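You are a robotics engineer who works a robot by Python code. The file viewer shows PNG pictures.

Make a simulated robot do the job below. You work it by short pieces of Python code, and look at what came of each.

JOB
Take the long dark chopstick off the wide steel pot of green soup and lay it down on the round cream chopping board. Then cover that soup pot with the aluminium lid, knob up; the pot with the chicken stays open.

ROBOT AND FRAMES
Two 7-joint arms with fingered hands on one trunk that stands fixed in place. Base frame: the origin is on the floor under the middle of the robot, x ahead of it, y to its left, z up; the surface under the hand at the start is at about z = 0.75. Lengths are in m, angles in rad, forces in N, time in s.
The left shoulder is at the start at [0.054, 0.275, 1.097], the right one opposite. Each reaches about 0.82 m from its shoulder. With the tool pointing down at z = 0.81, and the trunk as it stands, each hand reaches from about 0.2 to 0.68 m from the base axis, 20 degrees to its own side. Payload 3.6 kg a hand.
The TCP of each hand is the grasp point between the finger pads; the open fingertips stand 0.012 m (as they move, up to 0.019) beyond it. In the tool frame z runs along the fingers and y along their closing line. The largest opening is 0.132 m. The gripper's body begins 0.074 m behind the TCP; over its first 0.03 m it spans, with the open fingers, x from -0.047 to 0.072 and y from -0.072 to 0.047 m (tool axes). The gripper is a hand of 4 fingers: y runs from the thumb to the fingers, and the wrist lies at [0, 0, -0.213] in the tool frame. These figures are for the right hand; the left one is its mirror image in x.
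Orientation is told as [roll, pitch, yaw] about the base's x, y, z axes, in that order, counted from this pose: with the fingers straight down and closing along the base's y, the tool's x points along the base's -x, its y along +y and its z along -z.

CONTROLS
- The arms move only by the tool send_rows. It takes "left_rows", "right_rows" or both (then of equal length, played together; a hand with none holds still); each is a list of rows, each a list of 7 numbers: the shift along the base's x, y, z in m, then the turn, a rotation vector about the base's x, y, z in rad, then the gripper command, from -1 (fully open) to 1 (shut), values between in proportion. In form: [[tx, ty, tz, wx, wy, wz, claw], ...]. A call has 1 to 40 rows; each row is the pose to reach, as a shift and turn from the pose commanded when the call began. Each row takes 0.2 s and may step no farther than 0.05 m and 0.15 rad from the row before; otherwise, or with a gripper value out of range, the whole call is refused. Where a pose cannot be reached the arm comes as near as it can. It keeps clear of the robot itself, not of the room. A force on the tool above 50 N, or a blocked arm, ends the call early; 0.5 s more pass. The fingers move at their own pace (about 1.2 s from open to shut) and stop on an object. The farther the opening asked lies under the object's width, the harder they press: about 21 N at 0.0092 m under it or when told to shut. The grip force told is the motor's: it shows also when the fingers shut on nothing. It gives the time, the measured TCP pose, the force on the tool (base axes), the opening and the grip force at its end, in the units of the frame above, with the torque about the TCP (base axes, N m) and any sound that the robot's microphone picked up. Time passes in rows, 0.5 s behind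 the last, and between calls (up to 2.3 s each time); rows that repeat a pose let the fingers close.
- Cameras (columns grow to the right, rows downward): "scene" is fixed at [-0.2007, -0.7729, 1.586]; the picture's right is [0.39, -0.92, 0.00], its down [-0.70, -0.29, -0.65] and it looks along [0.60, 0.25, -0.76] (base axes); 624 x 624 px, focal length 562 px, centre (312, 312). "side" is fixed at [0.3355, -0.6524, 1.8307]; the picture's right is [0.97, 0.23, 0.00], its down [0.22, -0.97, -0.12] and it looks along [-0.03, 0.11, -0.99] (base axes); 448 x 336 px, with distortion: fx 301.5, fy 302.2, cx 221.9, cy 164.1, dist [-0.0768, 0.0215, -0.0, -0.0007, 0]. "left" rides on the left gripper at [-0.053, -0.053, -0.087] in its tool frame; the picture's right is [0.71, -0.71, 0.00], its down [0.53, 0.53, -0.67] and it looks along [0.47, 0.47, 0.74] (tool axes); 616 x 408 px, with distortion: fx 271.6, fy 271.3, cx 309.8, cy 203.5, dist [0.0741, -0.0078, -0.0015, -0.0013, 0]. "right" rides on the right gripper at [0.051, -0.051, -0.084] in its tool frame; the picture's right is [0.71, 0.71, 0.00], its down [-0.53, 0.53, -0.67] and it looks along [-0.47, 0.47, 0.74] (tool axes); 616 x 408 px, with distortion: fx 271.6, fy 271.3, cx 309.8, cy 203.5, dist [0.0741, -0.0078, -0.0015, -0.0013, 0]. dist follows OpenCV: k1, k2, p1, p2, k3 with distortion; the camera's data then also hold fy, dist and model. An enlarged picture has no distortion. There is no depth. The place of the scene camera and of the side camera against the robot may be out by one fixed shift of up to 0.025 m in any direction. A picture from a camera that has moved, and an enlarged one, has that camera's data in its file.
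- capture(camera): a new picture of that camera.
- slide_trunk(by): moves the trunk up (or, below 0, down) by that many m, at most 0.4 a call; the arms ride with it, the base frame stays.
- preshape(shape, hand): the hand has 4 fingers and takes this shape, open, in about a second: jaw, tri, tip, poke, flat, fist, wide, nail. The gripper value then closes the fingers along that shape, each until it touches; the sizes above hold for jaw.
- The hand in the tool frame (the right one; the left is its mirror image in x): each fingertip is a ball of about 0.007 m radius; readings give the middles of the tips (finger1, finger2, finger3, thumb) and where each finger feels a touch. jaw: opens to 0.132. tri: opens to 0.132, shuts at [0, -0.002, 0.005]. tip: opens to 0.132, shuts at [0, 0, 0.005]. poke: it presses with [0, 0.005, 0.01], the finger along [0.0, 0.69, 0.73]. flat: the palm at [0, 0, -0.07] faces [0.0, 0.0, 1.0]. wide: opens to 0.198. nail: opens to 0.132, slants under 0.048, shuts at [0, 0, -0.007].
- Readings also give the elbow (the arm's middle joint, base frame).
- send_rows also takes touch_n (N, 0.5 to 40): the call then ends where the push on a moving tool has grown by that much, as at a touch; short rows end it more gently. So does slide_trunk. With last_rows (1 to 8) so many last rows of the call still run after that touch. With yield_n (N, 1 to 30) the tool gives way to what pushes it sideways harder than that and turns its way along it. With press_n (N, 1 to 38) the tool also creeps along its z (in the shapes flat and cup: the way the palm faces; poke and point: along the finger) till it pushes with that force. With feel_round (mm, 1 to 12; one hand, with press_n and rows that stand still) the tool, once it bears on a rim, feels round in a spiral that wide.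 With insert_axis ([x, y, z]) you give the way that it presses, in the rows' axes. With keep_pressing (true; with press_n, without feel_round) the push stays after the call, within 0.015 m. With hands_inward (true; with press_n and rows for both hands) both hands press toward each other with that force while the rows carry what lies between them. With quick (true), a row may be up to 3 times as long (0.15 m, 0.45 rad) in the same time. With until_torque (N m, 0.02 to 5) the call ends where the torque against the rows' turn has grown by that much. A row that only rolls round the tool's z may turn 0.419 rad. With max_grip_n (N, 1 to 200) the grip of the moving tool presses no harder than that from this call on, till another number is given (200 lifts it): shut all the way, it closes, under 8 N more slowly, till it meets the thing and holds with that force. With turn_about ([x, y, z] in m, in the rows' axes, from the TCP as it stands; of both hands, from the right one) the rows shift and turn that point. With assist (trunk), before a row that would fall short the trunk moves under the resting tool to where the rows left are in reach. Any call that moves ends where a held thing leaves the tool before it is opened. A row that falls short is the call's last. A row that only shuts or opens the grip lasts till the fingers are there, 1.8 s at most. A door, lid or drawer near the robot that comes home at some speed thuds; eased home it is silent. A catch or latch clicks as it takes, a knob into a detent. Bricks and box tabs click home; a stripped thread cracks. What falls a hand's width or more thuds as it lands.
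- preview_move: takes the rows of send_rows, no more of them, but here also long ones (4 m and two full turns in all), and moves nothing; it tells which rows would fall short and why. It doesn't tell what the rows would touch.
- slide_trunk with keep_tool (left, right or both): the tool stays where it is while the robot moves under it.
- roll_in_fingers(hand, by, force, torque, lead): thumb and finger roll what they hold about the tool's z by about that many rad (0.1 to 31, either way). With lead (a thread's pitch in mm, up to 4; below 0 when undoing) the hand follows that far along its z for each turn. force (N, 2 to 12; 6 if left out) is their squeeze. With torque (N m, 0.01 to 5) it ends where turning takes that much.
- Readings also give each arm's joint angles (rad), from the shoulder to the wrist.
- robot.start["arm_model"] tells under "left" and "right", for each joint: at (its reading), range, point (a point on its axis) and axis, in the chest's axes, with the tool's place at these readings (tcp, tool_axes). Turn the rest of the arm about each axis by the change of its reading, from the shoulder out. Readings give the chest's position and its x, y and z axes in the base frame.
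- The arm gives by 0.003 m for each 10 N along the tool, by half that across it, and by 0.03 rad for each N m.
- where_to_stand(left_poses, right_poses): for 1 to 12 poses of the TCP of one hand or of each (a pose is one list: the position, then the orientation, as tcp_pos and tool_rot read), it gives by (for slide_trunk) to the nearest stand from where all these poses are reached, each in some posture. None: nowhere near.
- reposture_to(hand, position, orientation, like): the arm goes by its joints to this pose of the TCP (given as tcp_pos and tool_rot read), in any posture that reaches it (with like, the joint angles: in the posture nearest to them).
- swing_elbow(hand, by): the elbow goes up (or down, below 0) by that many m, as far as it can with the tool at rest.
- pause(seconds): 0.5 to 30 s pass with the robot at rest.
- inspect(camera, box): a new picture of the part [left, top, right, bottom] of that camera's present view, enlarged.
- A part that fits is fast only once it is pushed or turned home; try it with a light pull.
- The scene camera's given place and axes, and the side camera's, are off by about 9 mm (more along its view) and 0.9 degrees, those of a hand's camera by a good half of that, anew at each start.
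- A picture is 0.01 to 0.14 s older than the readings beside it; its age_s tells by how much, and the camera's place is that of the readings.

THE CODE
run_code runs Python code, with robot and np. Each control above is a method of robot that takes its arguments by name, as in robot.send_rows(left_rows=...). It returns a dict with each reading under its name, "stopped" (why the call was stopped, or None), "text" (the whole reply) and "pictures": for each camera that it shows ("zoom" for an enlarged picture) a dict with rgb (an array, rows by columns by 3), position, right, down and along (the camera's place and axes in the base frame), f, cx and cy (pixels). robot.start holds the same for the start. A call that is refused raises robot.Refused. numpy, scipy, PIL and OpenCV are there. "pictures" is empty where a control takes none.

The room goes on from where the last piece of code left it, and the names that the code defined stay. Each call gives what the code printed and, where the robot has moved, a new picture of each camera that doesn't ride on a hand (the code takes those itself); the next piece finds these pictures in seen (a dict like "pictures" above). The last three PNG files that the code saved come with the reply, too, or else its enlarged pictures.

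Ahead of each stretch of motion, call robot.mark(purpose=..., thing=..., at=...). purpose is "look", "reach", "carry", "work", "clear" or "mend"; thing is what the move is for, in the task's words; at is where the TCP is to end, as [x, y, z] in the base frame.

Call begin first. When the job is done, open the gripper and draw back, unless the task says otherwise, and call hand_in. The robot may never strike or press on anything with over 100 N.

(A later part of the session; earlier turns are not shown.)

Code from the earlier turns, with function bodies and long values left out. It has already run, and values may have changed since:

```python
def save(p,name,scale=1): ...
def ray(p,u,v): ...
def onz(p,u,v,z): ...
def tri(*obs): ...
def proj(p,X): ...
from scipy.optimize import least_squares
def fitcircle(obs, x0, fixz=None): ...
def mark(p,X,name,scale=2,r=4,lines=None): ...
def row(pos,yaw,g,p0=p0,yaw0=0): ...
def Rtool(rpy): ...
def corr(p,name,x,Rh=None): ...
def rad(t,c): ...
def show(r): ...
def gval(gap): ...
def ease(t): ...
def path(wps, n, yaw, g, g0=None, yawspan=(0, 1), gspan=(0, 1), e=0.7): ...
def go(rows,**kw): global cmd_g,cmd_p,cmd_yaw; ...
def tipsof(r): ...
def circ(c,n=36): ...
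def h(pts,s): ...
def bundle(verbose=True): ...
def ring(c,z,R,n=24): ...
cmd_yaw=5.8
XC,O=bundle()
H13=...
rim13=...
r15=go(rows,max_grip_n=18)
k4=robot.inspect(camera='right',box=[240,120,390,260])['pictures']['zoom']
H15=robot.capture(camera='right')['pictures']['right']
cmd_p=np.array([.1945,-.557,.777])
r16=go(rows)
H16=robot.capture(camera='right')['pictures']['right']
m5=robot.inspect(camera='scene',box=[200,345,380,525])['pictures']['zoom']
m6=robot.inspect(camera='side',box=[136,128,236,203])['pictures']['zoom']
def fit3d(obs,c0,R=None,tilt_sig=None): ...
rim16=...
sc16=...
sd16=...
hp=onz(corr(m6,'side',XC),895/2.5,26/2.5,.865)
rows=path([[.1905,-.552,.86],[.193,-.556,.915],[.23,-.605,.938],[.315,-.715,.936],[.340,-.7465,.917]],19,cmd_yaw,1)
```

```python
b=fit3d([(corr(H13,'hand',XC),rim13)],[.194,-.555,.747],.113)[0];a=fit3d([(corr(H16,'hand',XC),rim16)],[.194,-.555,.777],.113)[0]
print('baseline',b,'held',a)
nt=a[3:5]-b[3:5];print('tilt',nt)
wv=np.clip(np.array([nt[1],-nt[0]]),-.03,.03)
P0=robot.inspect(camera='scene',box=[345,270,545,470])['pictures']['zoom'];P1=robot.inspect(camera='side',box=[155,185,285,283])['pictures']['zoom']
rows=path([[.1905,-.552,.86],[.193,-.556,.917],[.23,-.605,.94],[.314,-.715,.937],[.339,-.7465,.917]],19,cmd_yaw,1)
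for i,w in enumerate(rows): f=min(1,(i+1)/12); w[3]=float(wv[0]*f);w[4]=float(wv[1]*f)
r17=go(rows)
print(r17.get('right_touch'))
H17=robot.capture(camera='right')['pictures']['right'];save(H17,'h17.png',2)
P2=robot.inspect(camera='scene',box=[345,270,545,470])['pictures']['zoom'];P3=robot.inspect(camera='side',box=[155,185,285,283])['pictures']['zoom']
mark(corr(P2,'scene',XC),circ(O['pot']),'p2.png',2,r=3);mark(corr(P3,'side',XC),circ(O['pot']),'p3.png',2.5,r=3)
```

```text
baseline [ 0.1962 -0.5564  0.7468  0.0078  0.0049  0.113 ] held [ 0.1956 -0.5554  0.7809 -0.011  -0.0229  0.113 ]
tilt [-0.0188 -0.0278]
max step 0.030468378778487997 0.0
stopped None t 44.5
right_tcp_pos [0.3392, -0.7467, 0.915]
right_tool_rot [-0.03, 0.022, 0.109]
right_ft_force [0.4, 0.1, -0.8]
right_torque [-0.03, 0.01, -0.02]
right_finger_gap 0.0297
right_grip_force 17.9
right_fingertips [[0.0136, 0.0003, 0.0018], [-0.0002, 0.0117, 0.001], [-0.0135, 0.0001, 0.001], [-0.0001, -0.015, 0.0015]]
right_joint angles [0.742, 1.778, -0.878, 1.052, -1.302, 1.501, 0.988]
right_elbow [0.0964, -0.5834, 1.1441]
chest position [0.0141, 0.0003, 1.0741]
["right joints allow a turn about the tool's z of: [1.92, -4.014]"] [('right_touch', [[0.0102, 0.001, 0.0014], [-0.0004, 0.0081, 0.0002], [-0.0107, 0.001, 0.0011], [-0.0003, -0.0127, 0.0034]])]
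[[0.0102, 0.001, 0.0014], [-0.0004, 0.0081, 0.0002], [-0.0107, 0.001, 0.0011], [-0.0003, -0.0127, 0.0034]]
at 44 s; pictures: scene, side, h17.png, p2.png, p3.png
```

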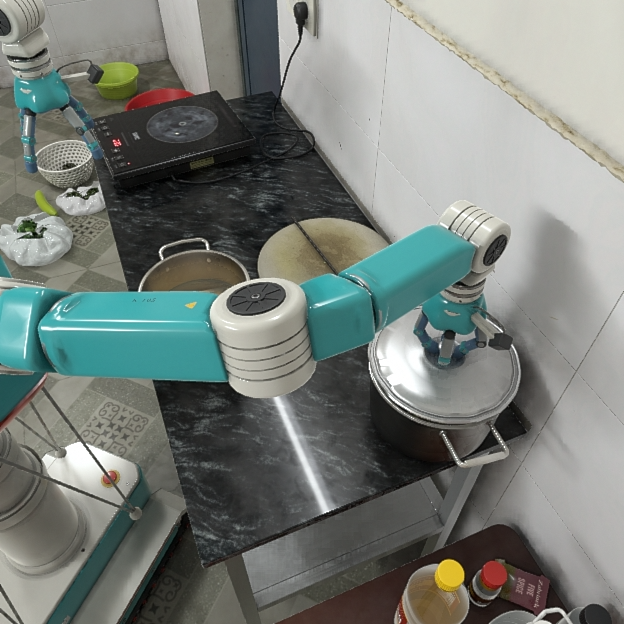

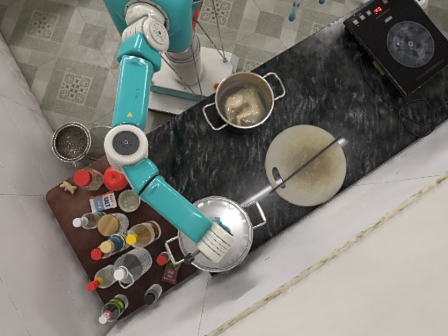

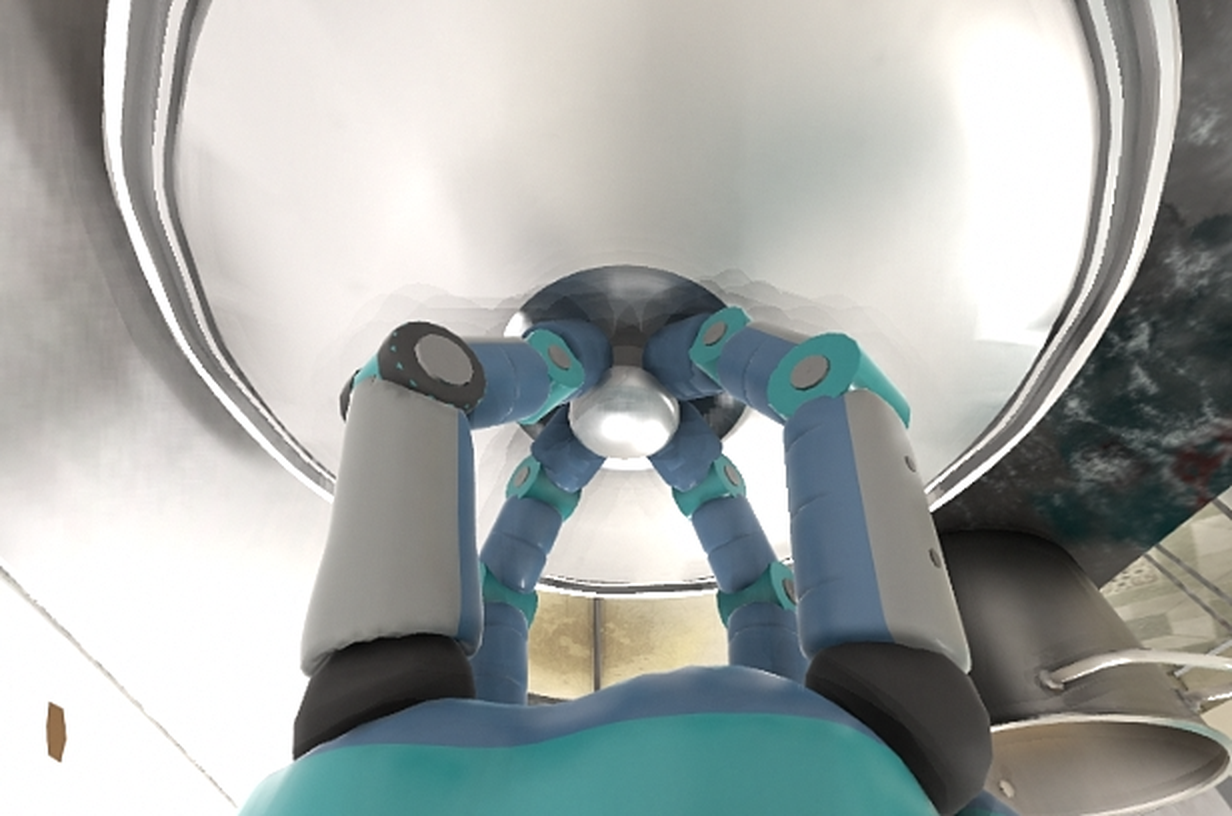

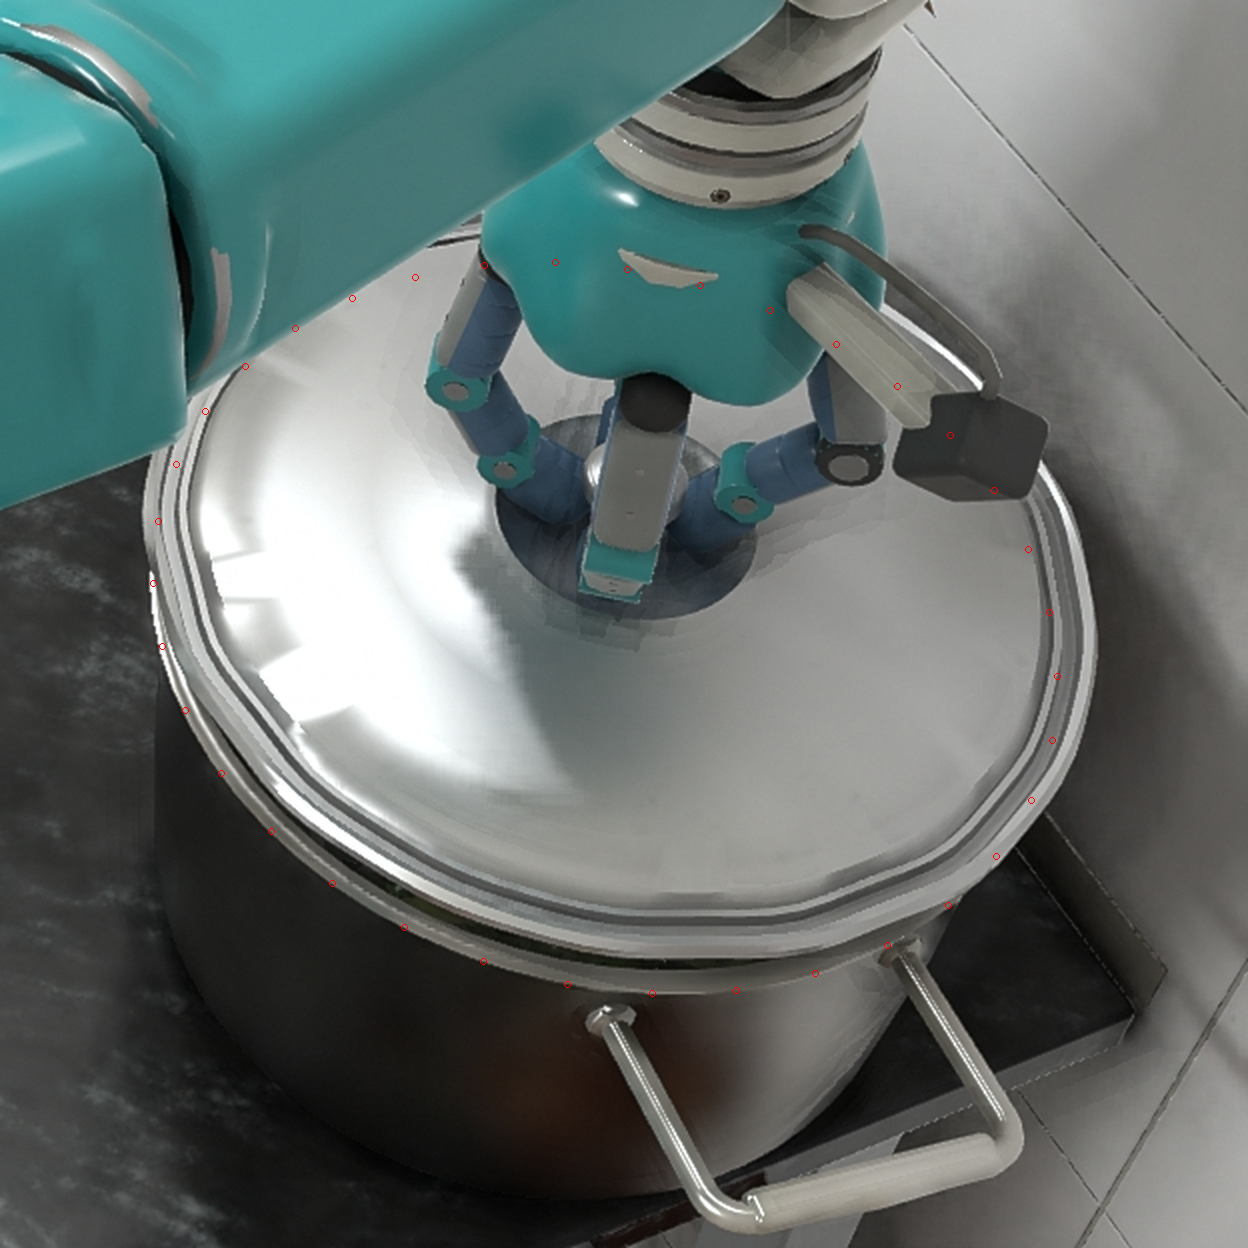

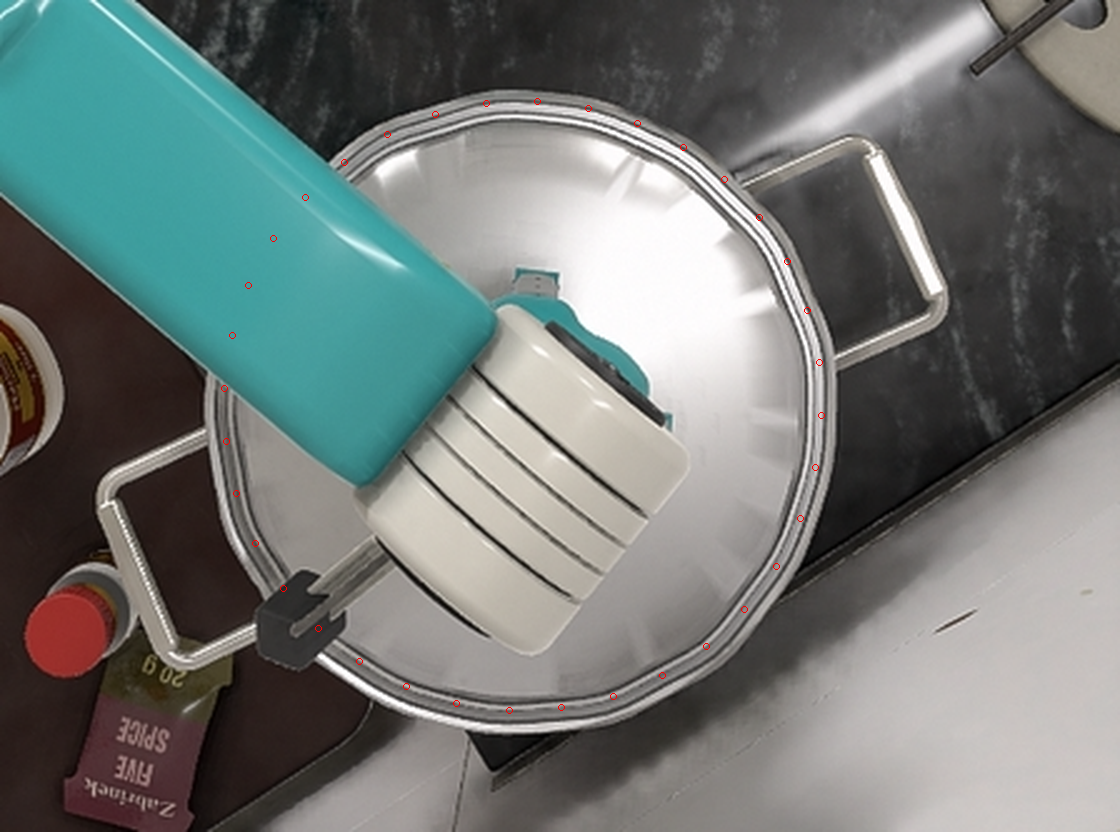

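```python
sc17=h([(142,510),(160,610),(215,725),(290,812),(420,900),(545,945),(700,959),(850,940),(950,897),(1050,800),(1088,715),(1098,640),(1085,555),(1050,470),(960,365),(895,310),(455,232)],2)
sd17=h([(203,410),(215,500),(255,595),(340,678),(430,720),(520,735),(610,727),(690,690),(765,625),(815,535),(839,420),(828,320),(790,235),(735,172),(645,115),(530,90),(430,108),(340,155)],2.5)
lf=fit3d([(corr(P2,'scene',XC),sc17),(corr(P3,'side',XC),sd17)],[.34,-.747,.89],.1134);print('lid free tilt',lf)
lf2=fit3d([(corr(P2,'scene',XC),sc17),(corr(P3,'side',XC),sd17)],[.34,-.747,.89],None,.003);print('lid level',lf2)
print('lid side only',fitcircle([(corr(P3,'side',XC),sd17)],[.34,-.747,.89,.113],.889))
rim17=h([(106,5),(102,100),(110,180),(145,295),(215,398),(328,502),(545,592),(620,598),(710,595),(932,508),(1060,392),(1130,275),(1170,150),(1181,70),(1178,5)],2)
print('hand',fit3d([(corr(H17,'hand',XC),rim17)],[.34,-.747,.89],.113))
print('pot',O['pot'])
mark(corr(P1,'side',XC),circ(O['pot']),'p1.png',2.5,r=3);mark(corr(P0,'scene',XC),circ(O['pot']),'p0.png',2,r=3)
```

```text
lid free tilt (array([ 0.341 , -0.7471,  0.886 ,  0.0206,  0.0308,  0.113 ]), np.float64(0.00093529302288516))
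lid level (array([ 0.3409, -0.7473,  0.8865,  0.0057,  0.0033,  0.1136]), np.float64(0.0012332892469200491))
lid side only (array([ 0.3406, -0.747 ,  0.889 ,  0.1139]), np.float64(0.0007424371819208111))
hand (array([ 0.3409, -0.7477,  0.8904, -0.0035, -0.0163,  0.113 ]), np.float64(0.0004971800448912298))
pot [ 0.3402 -0.7464  0.8687  0.1097]
at 44 s; pictures: p1.png, p0.png
```

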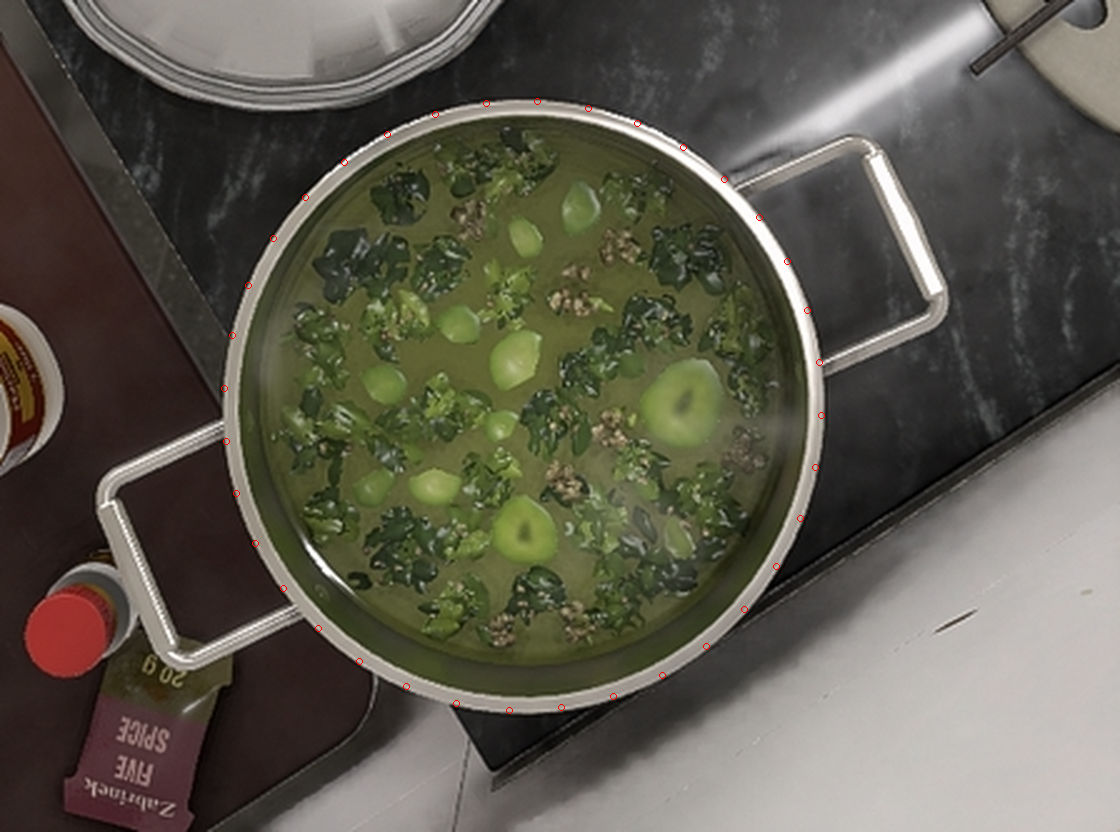

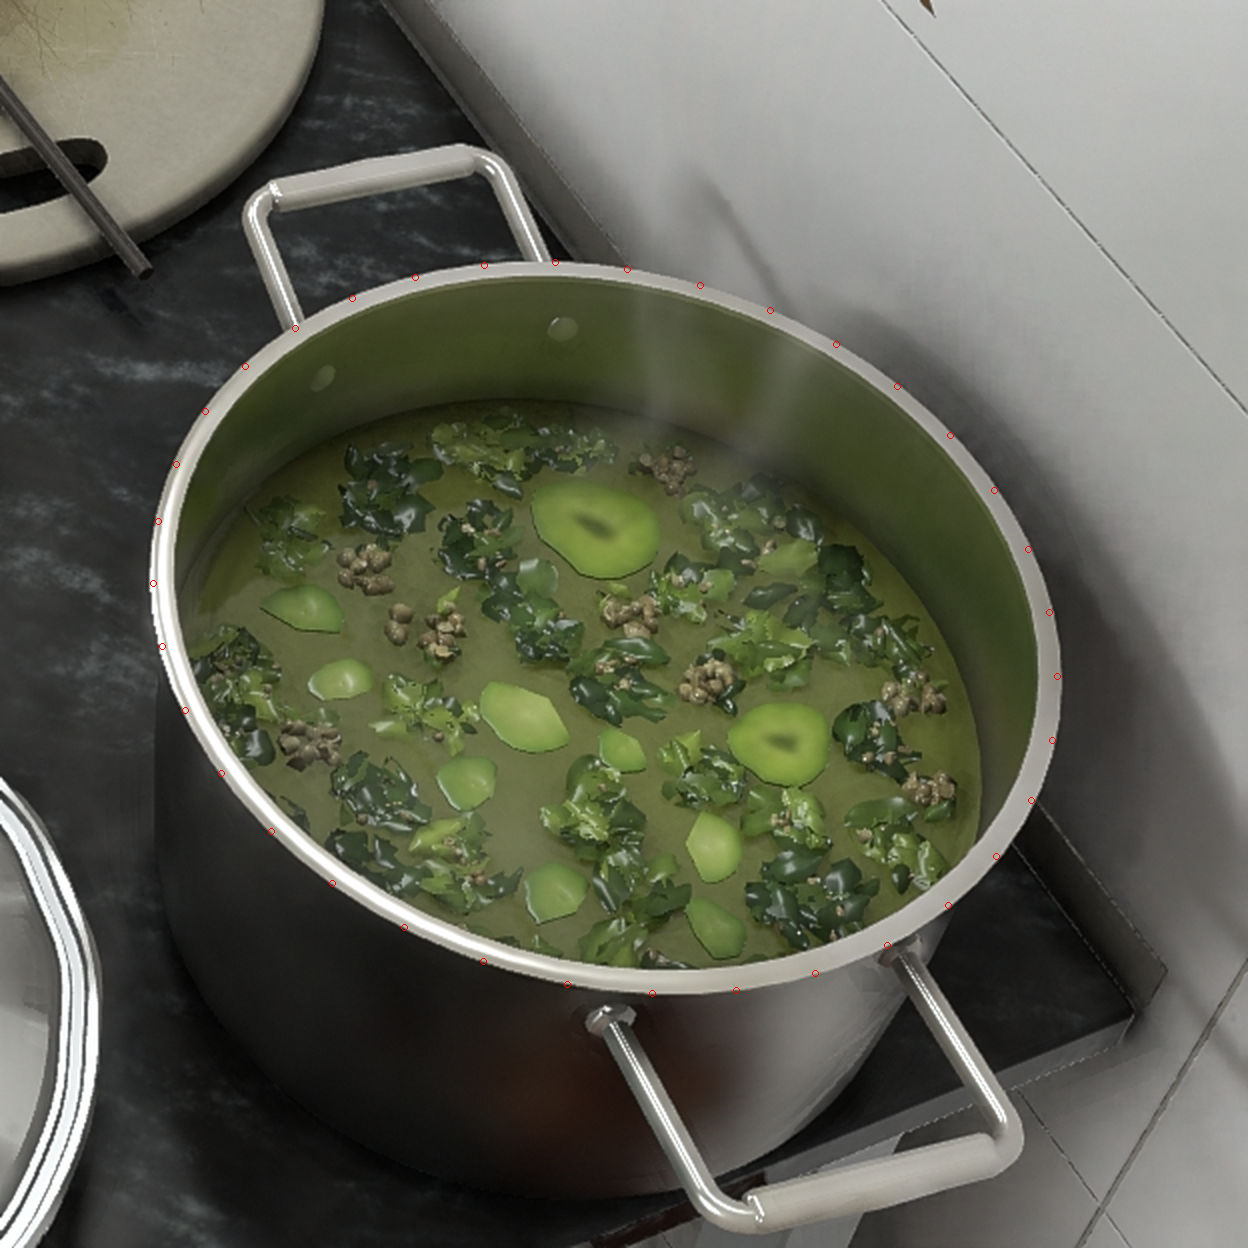

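```python
rows=[[-.0003,.0004,-z,0,0,0,1] for z in (.005,.009,.012,.015,.018,.021,.024)]
r18=go(rows,touch_n=3.5)
print(r18.get('right_touch'))
H18=robot.capture(camera='right')['pictures']['right'];save(H18,'h18.png',2)
P4=robot.inspect(camera='scene',box=[345,270,545,470])['pictures']['zoom'];P5=robot.inspect(camera='side',box=[155,185,285,283])['pictures']['zoom']
mark(corr(P4,'scene',XC),circ(O['pot']),'p4.png',2,r=3);mark(corr(P5,'side',XC),circ(O['pot']),'p5.png',2.5,r=3)
```

```text
stopped stopped in row 7 (right hand): the force on the tool changed by as much as was asked; the commanded pose now lies on the row's line, as far along as the tool got t 46.4
right_tcp_pos [0.3407, -0.7484, 0.8983]
right_tool_rot [-0.034, 0.021, 0.11]
right_ft_force [-1.1, 0.1, 2.2]
right_torque [-0.1, -0.01, 0.03]
right_finger_gap 0.0299
right_grip_force 18.5
right_fingertips [[0.0136, 0.0003, 0.0018], [-0.0002, 0.0117, 0.001], [-0.0135, 0.0001, 0.001], [-0.0001, -0.015, 0.0015]]
right_joint angles [0.709, 1.766, -0.89, 1.061, -1.292, 1.45, 0.991]
right_elbow [0.0995, -0.5826, 1.1392]
chest position [0.0138, 0.0006, 1.0741]
["right joints allow a turn about the tool's z of: [1.92, -4.014]", "stopped in row 7 (right hand): the force on the tool changed by as much as was asked; the commanded pose now lies on the row's line, as far along as the tool got"] [('right_touch', [[0.0112, 0.0013, 0.0019], [-0.0012, 0.009, 0.0006], [-0.009, 0.0005, 0.0012], [-0.0009, -0.0139, 0.0042]])]
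[[0.0112, 0.0013, 0.0019], [-0.0012, 0.009, 0.0006], [-0.009, 0.0005, 0.0012], [-0.0009, -0.0139, 0.0042]]
at 46 s; pictures: scene, side, h18.png, p4.png, p5.png
```

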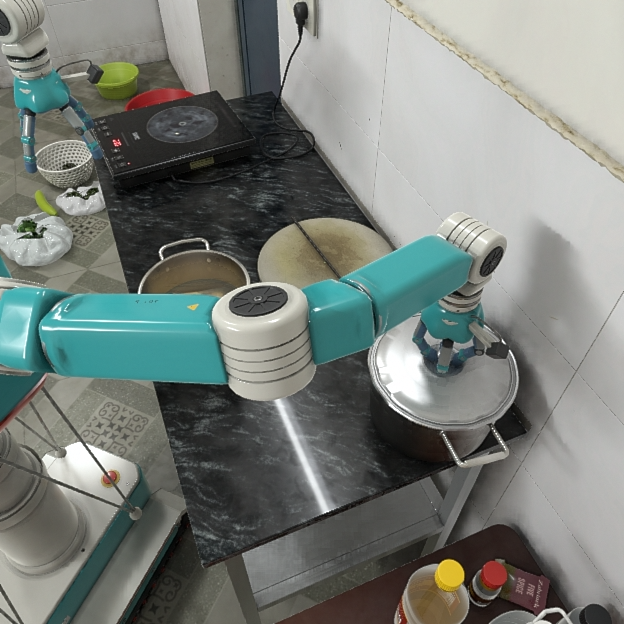

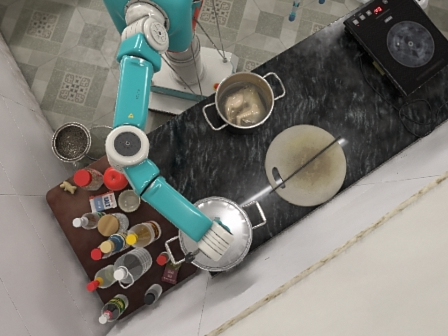

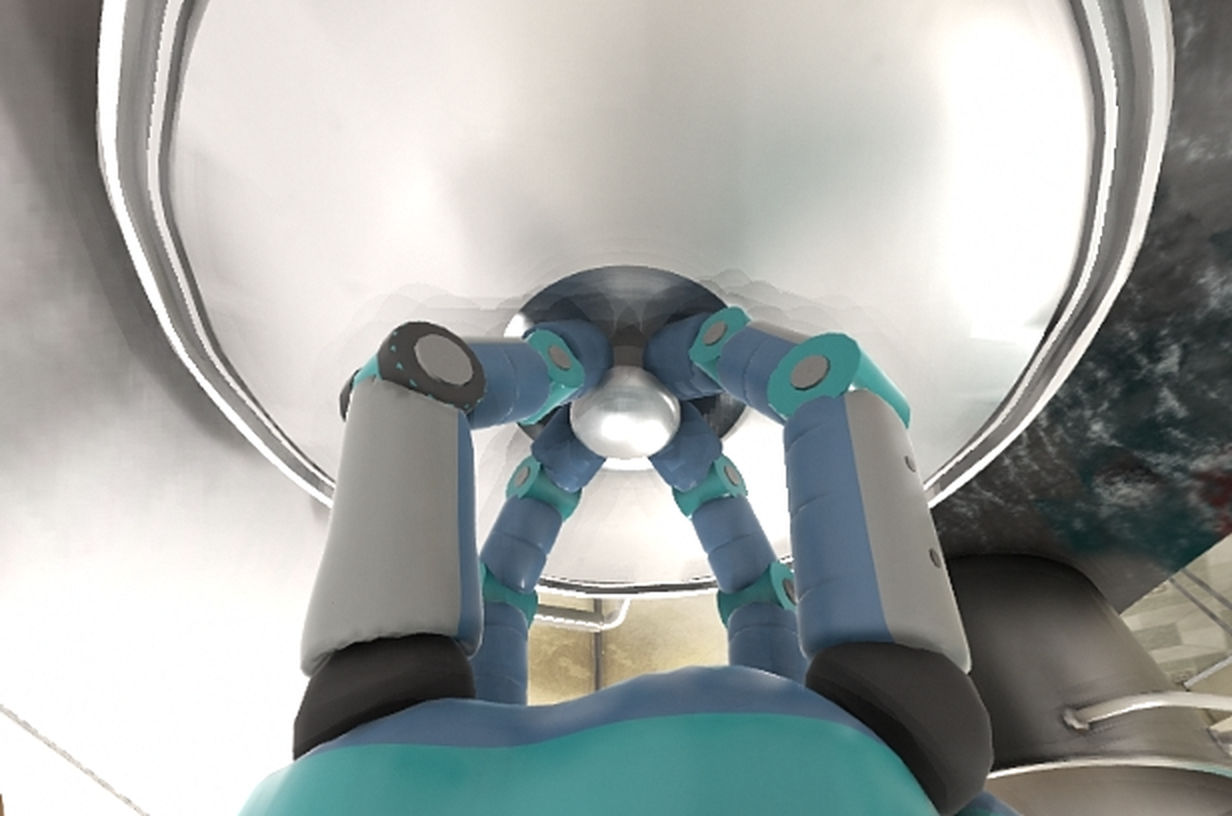

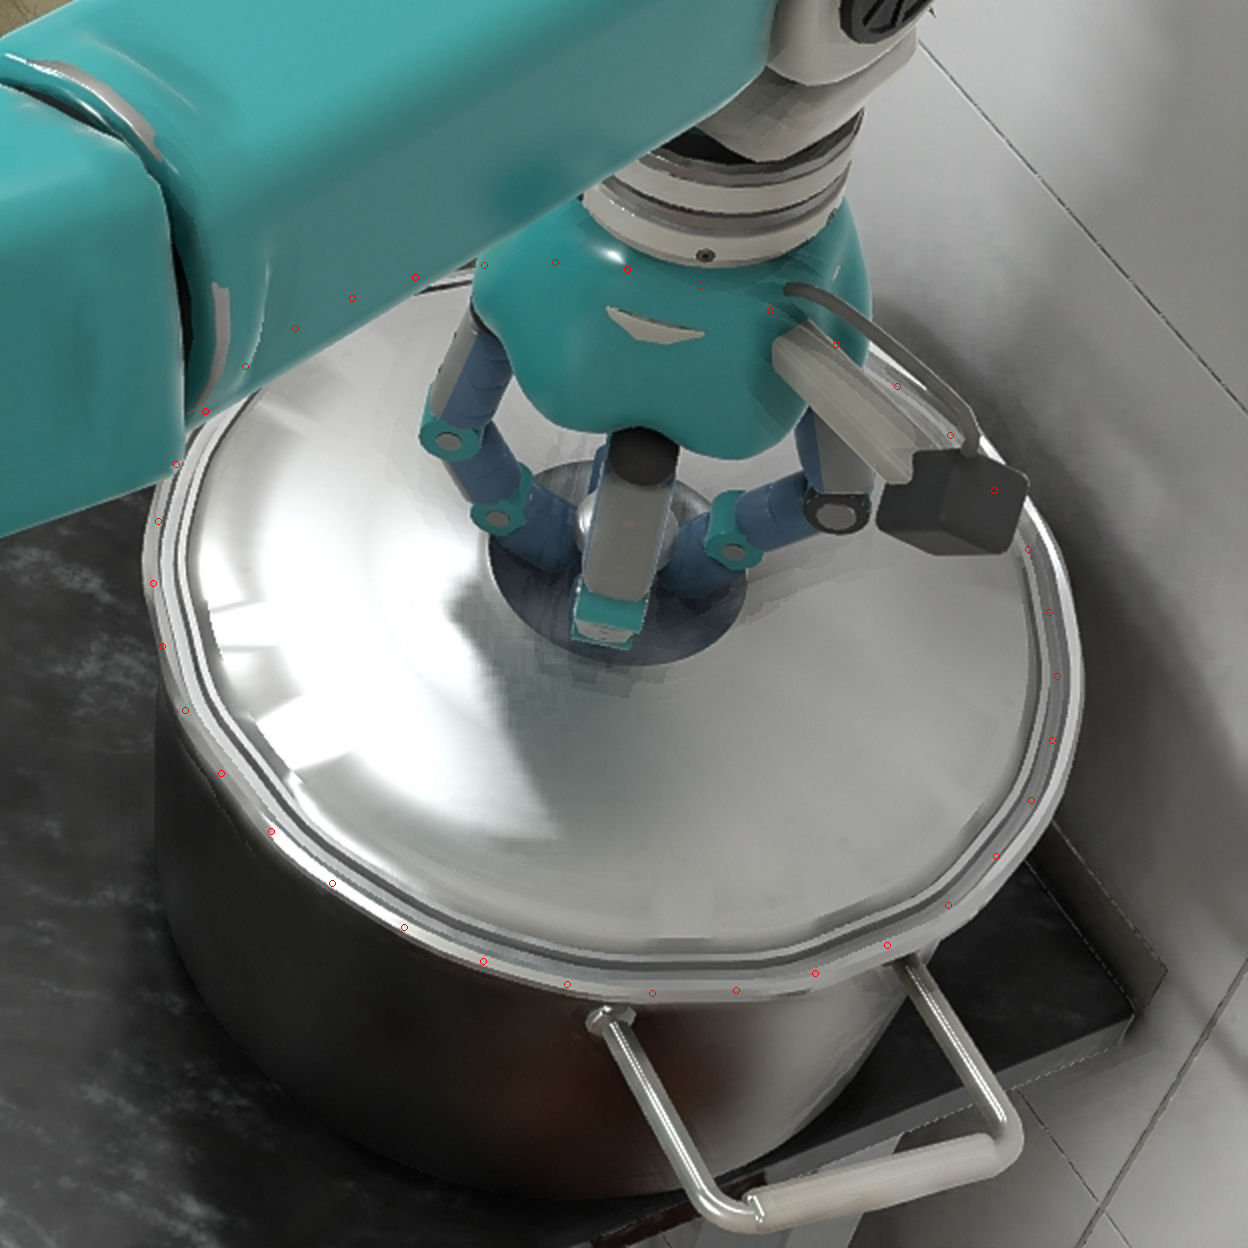

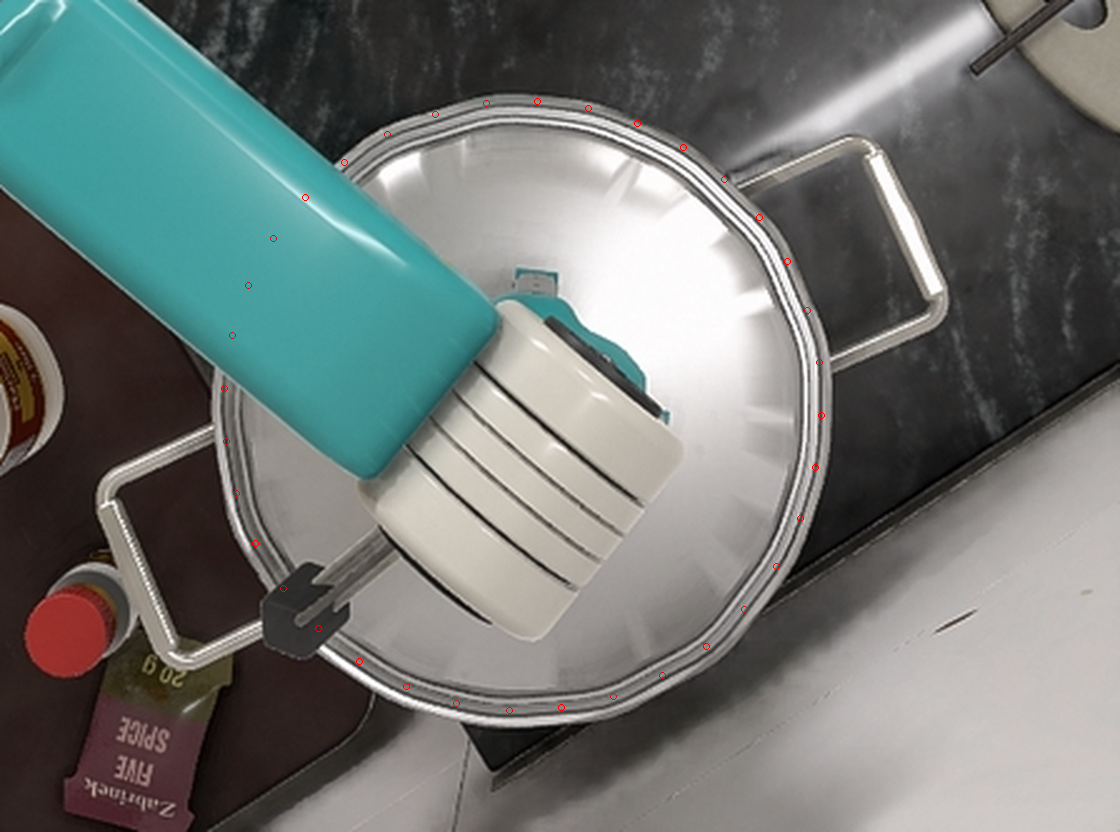

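```python
robot.mark(purpose='clear',thing='aluminium lid',at=[0.33,-0.57,1.02])
rel=[[0,0,.0005,0,0,0,gval(.028)],[0,0,.0012,0,0,0,gval(.038)],[0,0,.002,0,0,0,gval(.046)],[0,0,.002,0,0,0,gval(.048)]]
up=path([[cmd_p[0],cmd_p[1]+.002,.94],[.337,-.69,.995],[.33,-.57,1.02]],11,cmd_yaw,-1,g0=gval(.048),gspan=(.25,1))
for i,w in enumerate(up):
    f=max(0,(i-2)/8); w[3]=float(.03*f);w[4]=float(-.02*f); w[2]+=.002*(1-i/10)
t=robot.preview_move(right_rows=rel+up)['text'];print(t)
if 'every row' in t:
    r19=go(rel+up)
    P6=robot.inspect(camera='scene',box=[345,270,545,470])['pictures']['zoom'];P7=robot.inspect(camera='side',box=[155,185,285,283])['pictures']['zoom']
    mark(corr(P6,'scene',XC),circ(O['pot']),'p6.png',2,r=3);mark(corr(P7,'side',XC),circ(O['pot']),'p7.png',2.5,r=3)
    P8=robot.inspect(camera='side',box=[235,112,375,217])['pictures']['zoom'];save(P8,'p8.png',2.5)
```

```text
max step 0.03252991096989285 0.0
every row is in reach
right fingertips at the last pose, as now bent (base frame): [[0.315, -0.57, 1.017], [0.328, -0.556, 1.018], [0.343, -0.567, 1.018], [0.331, -0.583, 1.017]]
stopped None t 50.9
right_tcp_pos [0.3304, -0.5684, 1.0191]
right_tool_rot [0.0, 0.002, 0.108]
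right_ft_force [-0.2, -0.8, -0.2]
right_torque [0.02, 0.0, 0.0]
right_finger_gap 0.1308
right_grip_force 0.0
right_fingertips [[0.0718, -0.0004, 0.0061], [-0.0002, 0.0726, 0.0047], [-0.0721, 0.0001, 0.0065], [-0.0002, -0.0731, 0.0049]]
right_joint angles [0.838, 2.072, -0.716, 1.752, -1.119, 1.593, 1.539]
right_elbow [0.0406, -0.5634, 1.2169]
chest position [0.0141, 0.0004, 1.0741]
["right joints allow a turn about the tool's z of: [1.396, -4.538]"] []
at 51 s; pictures: scene, side, p6.png, p7.png, p8.png
```

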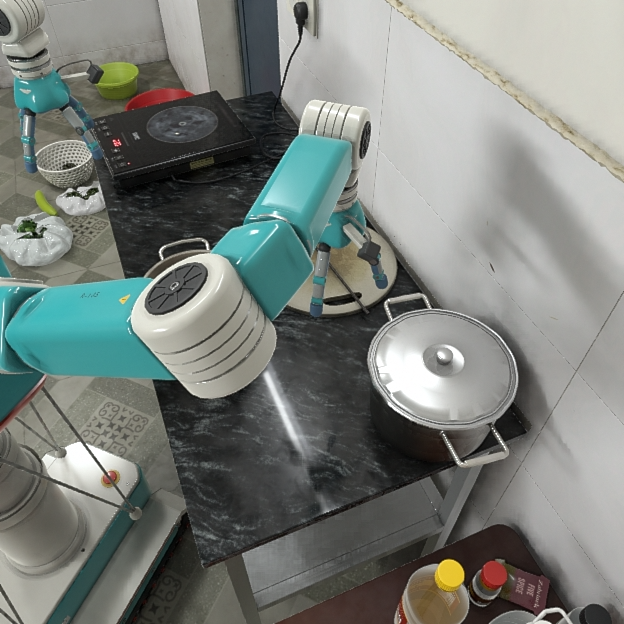

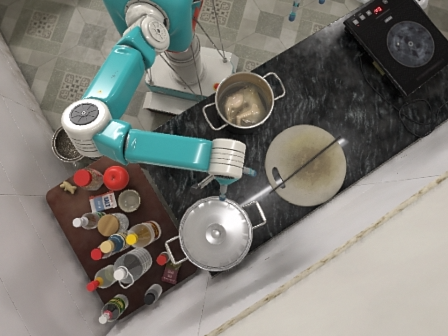

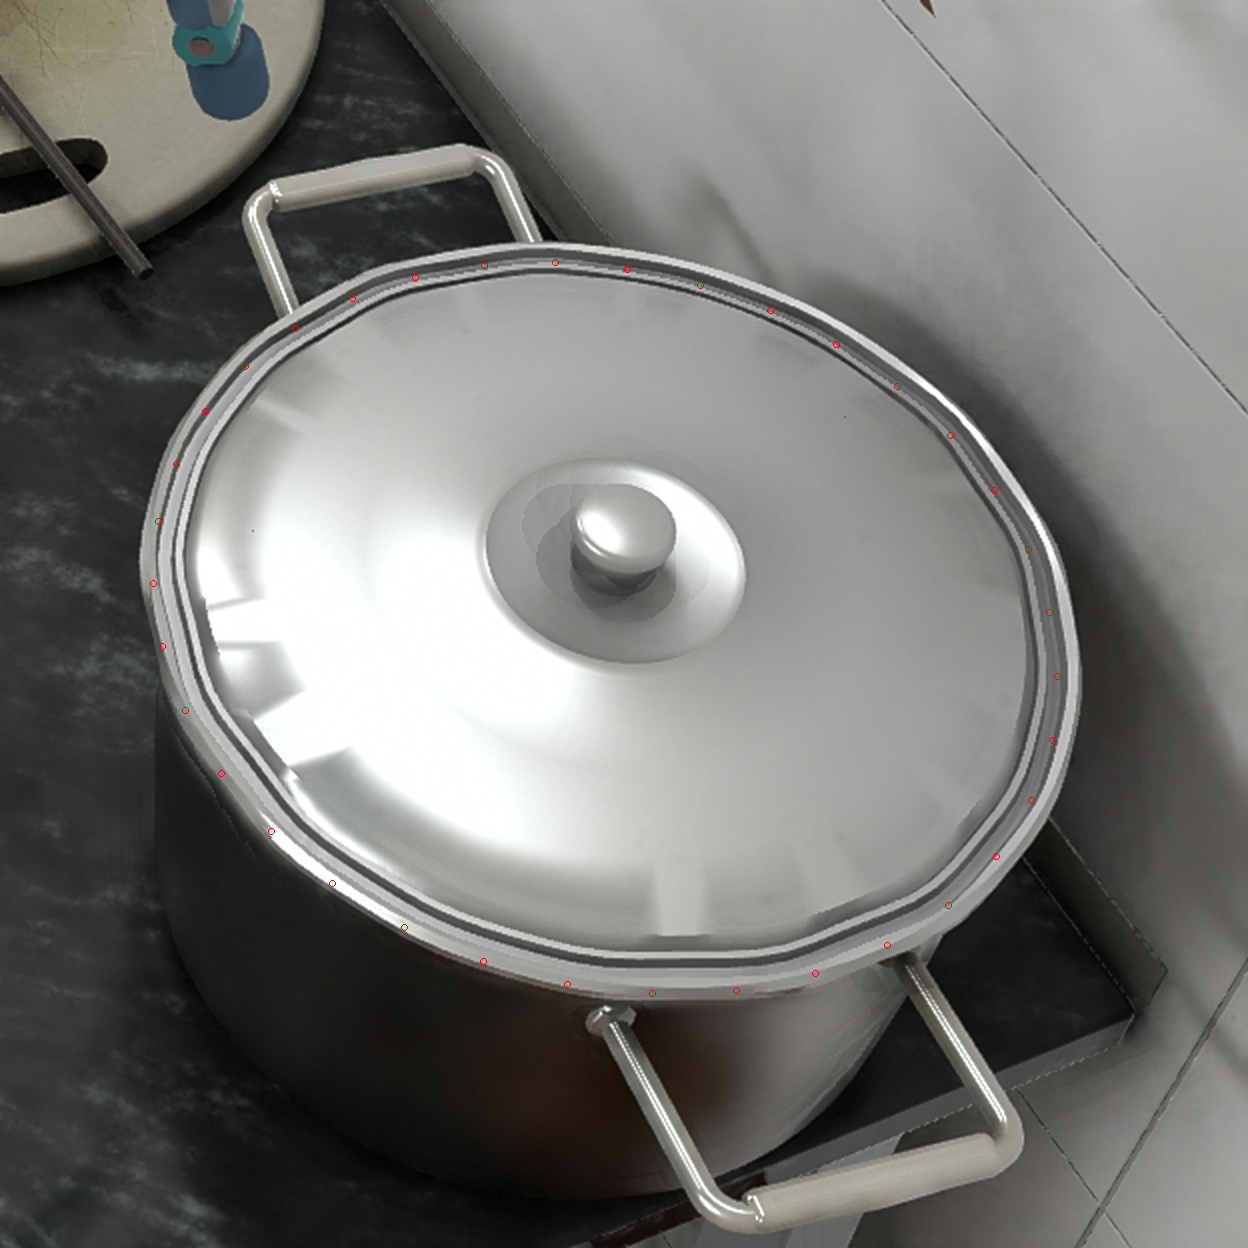

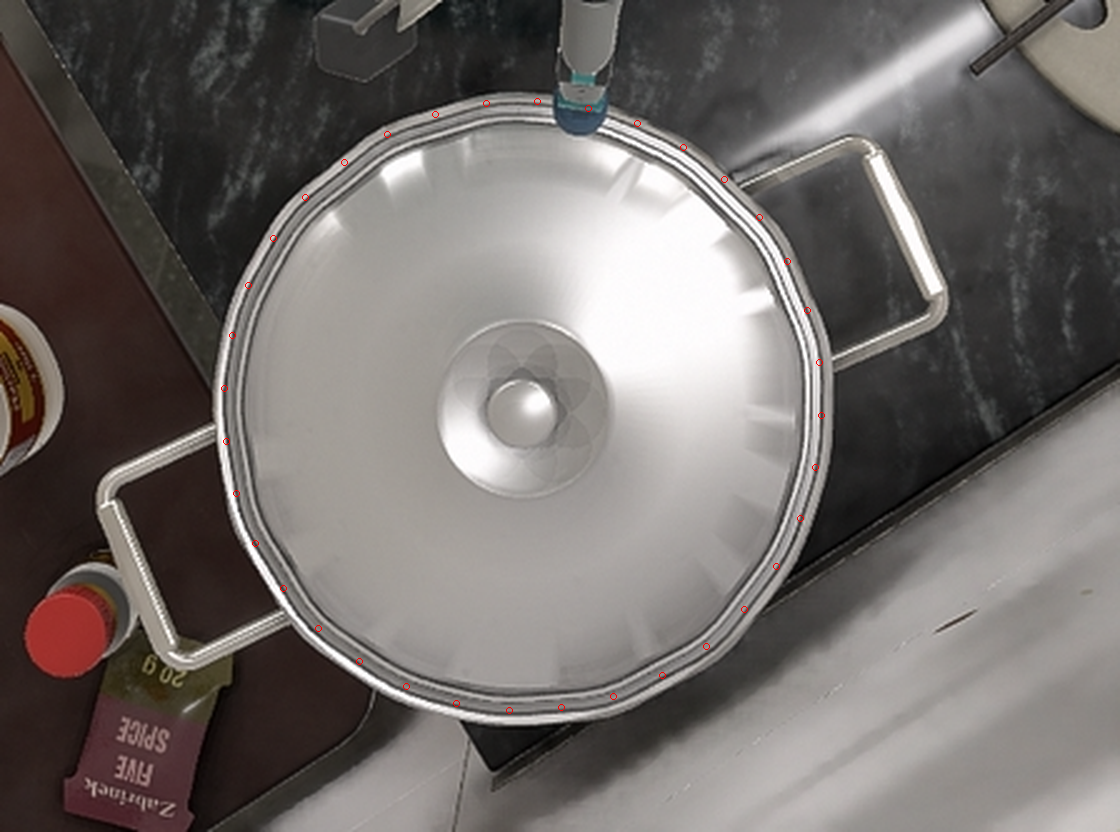

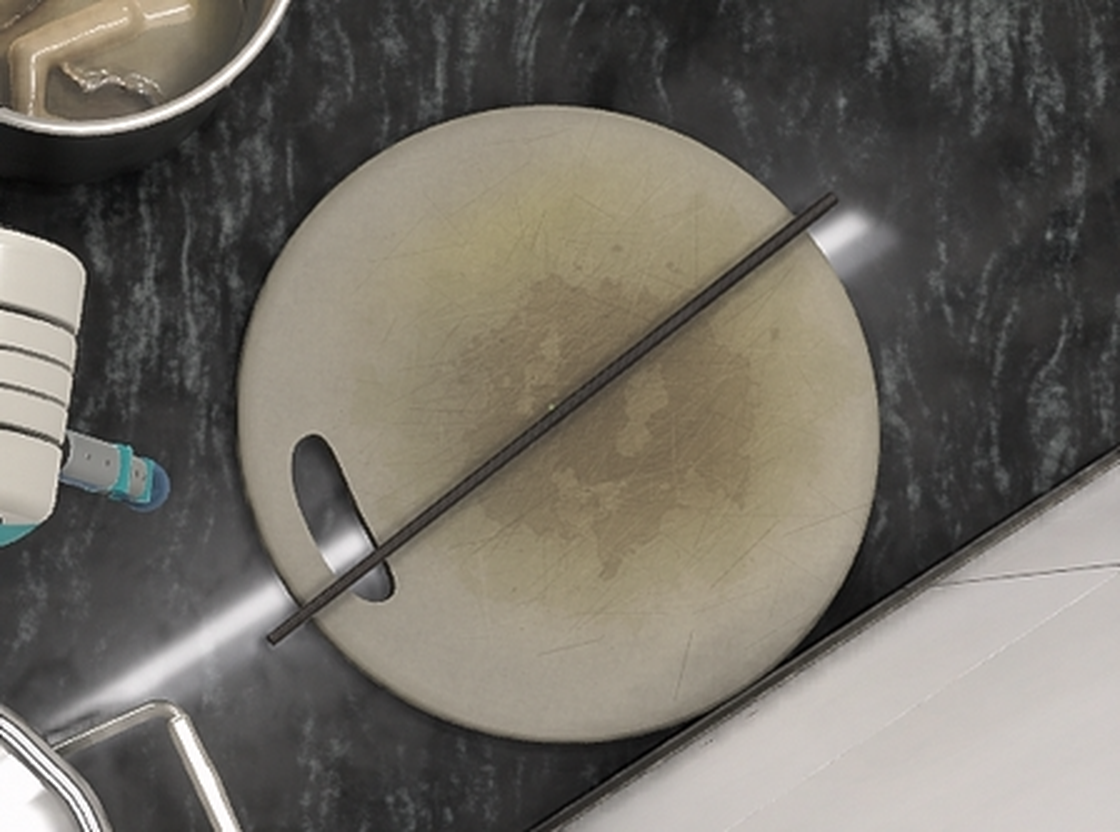

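Request:
hand_in()

```text
Handed in.
```

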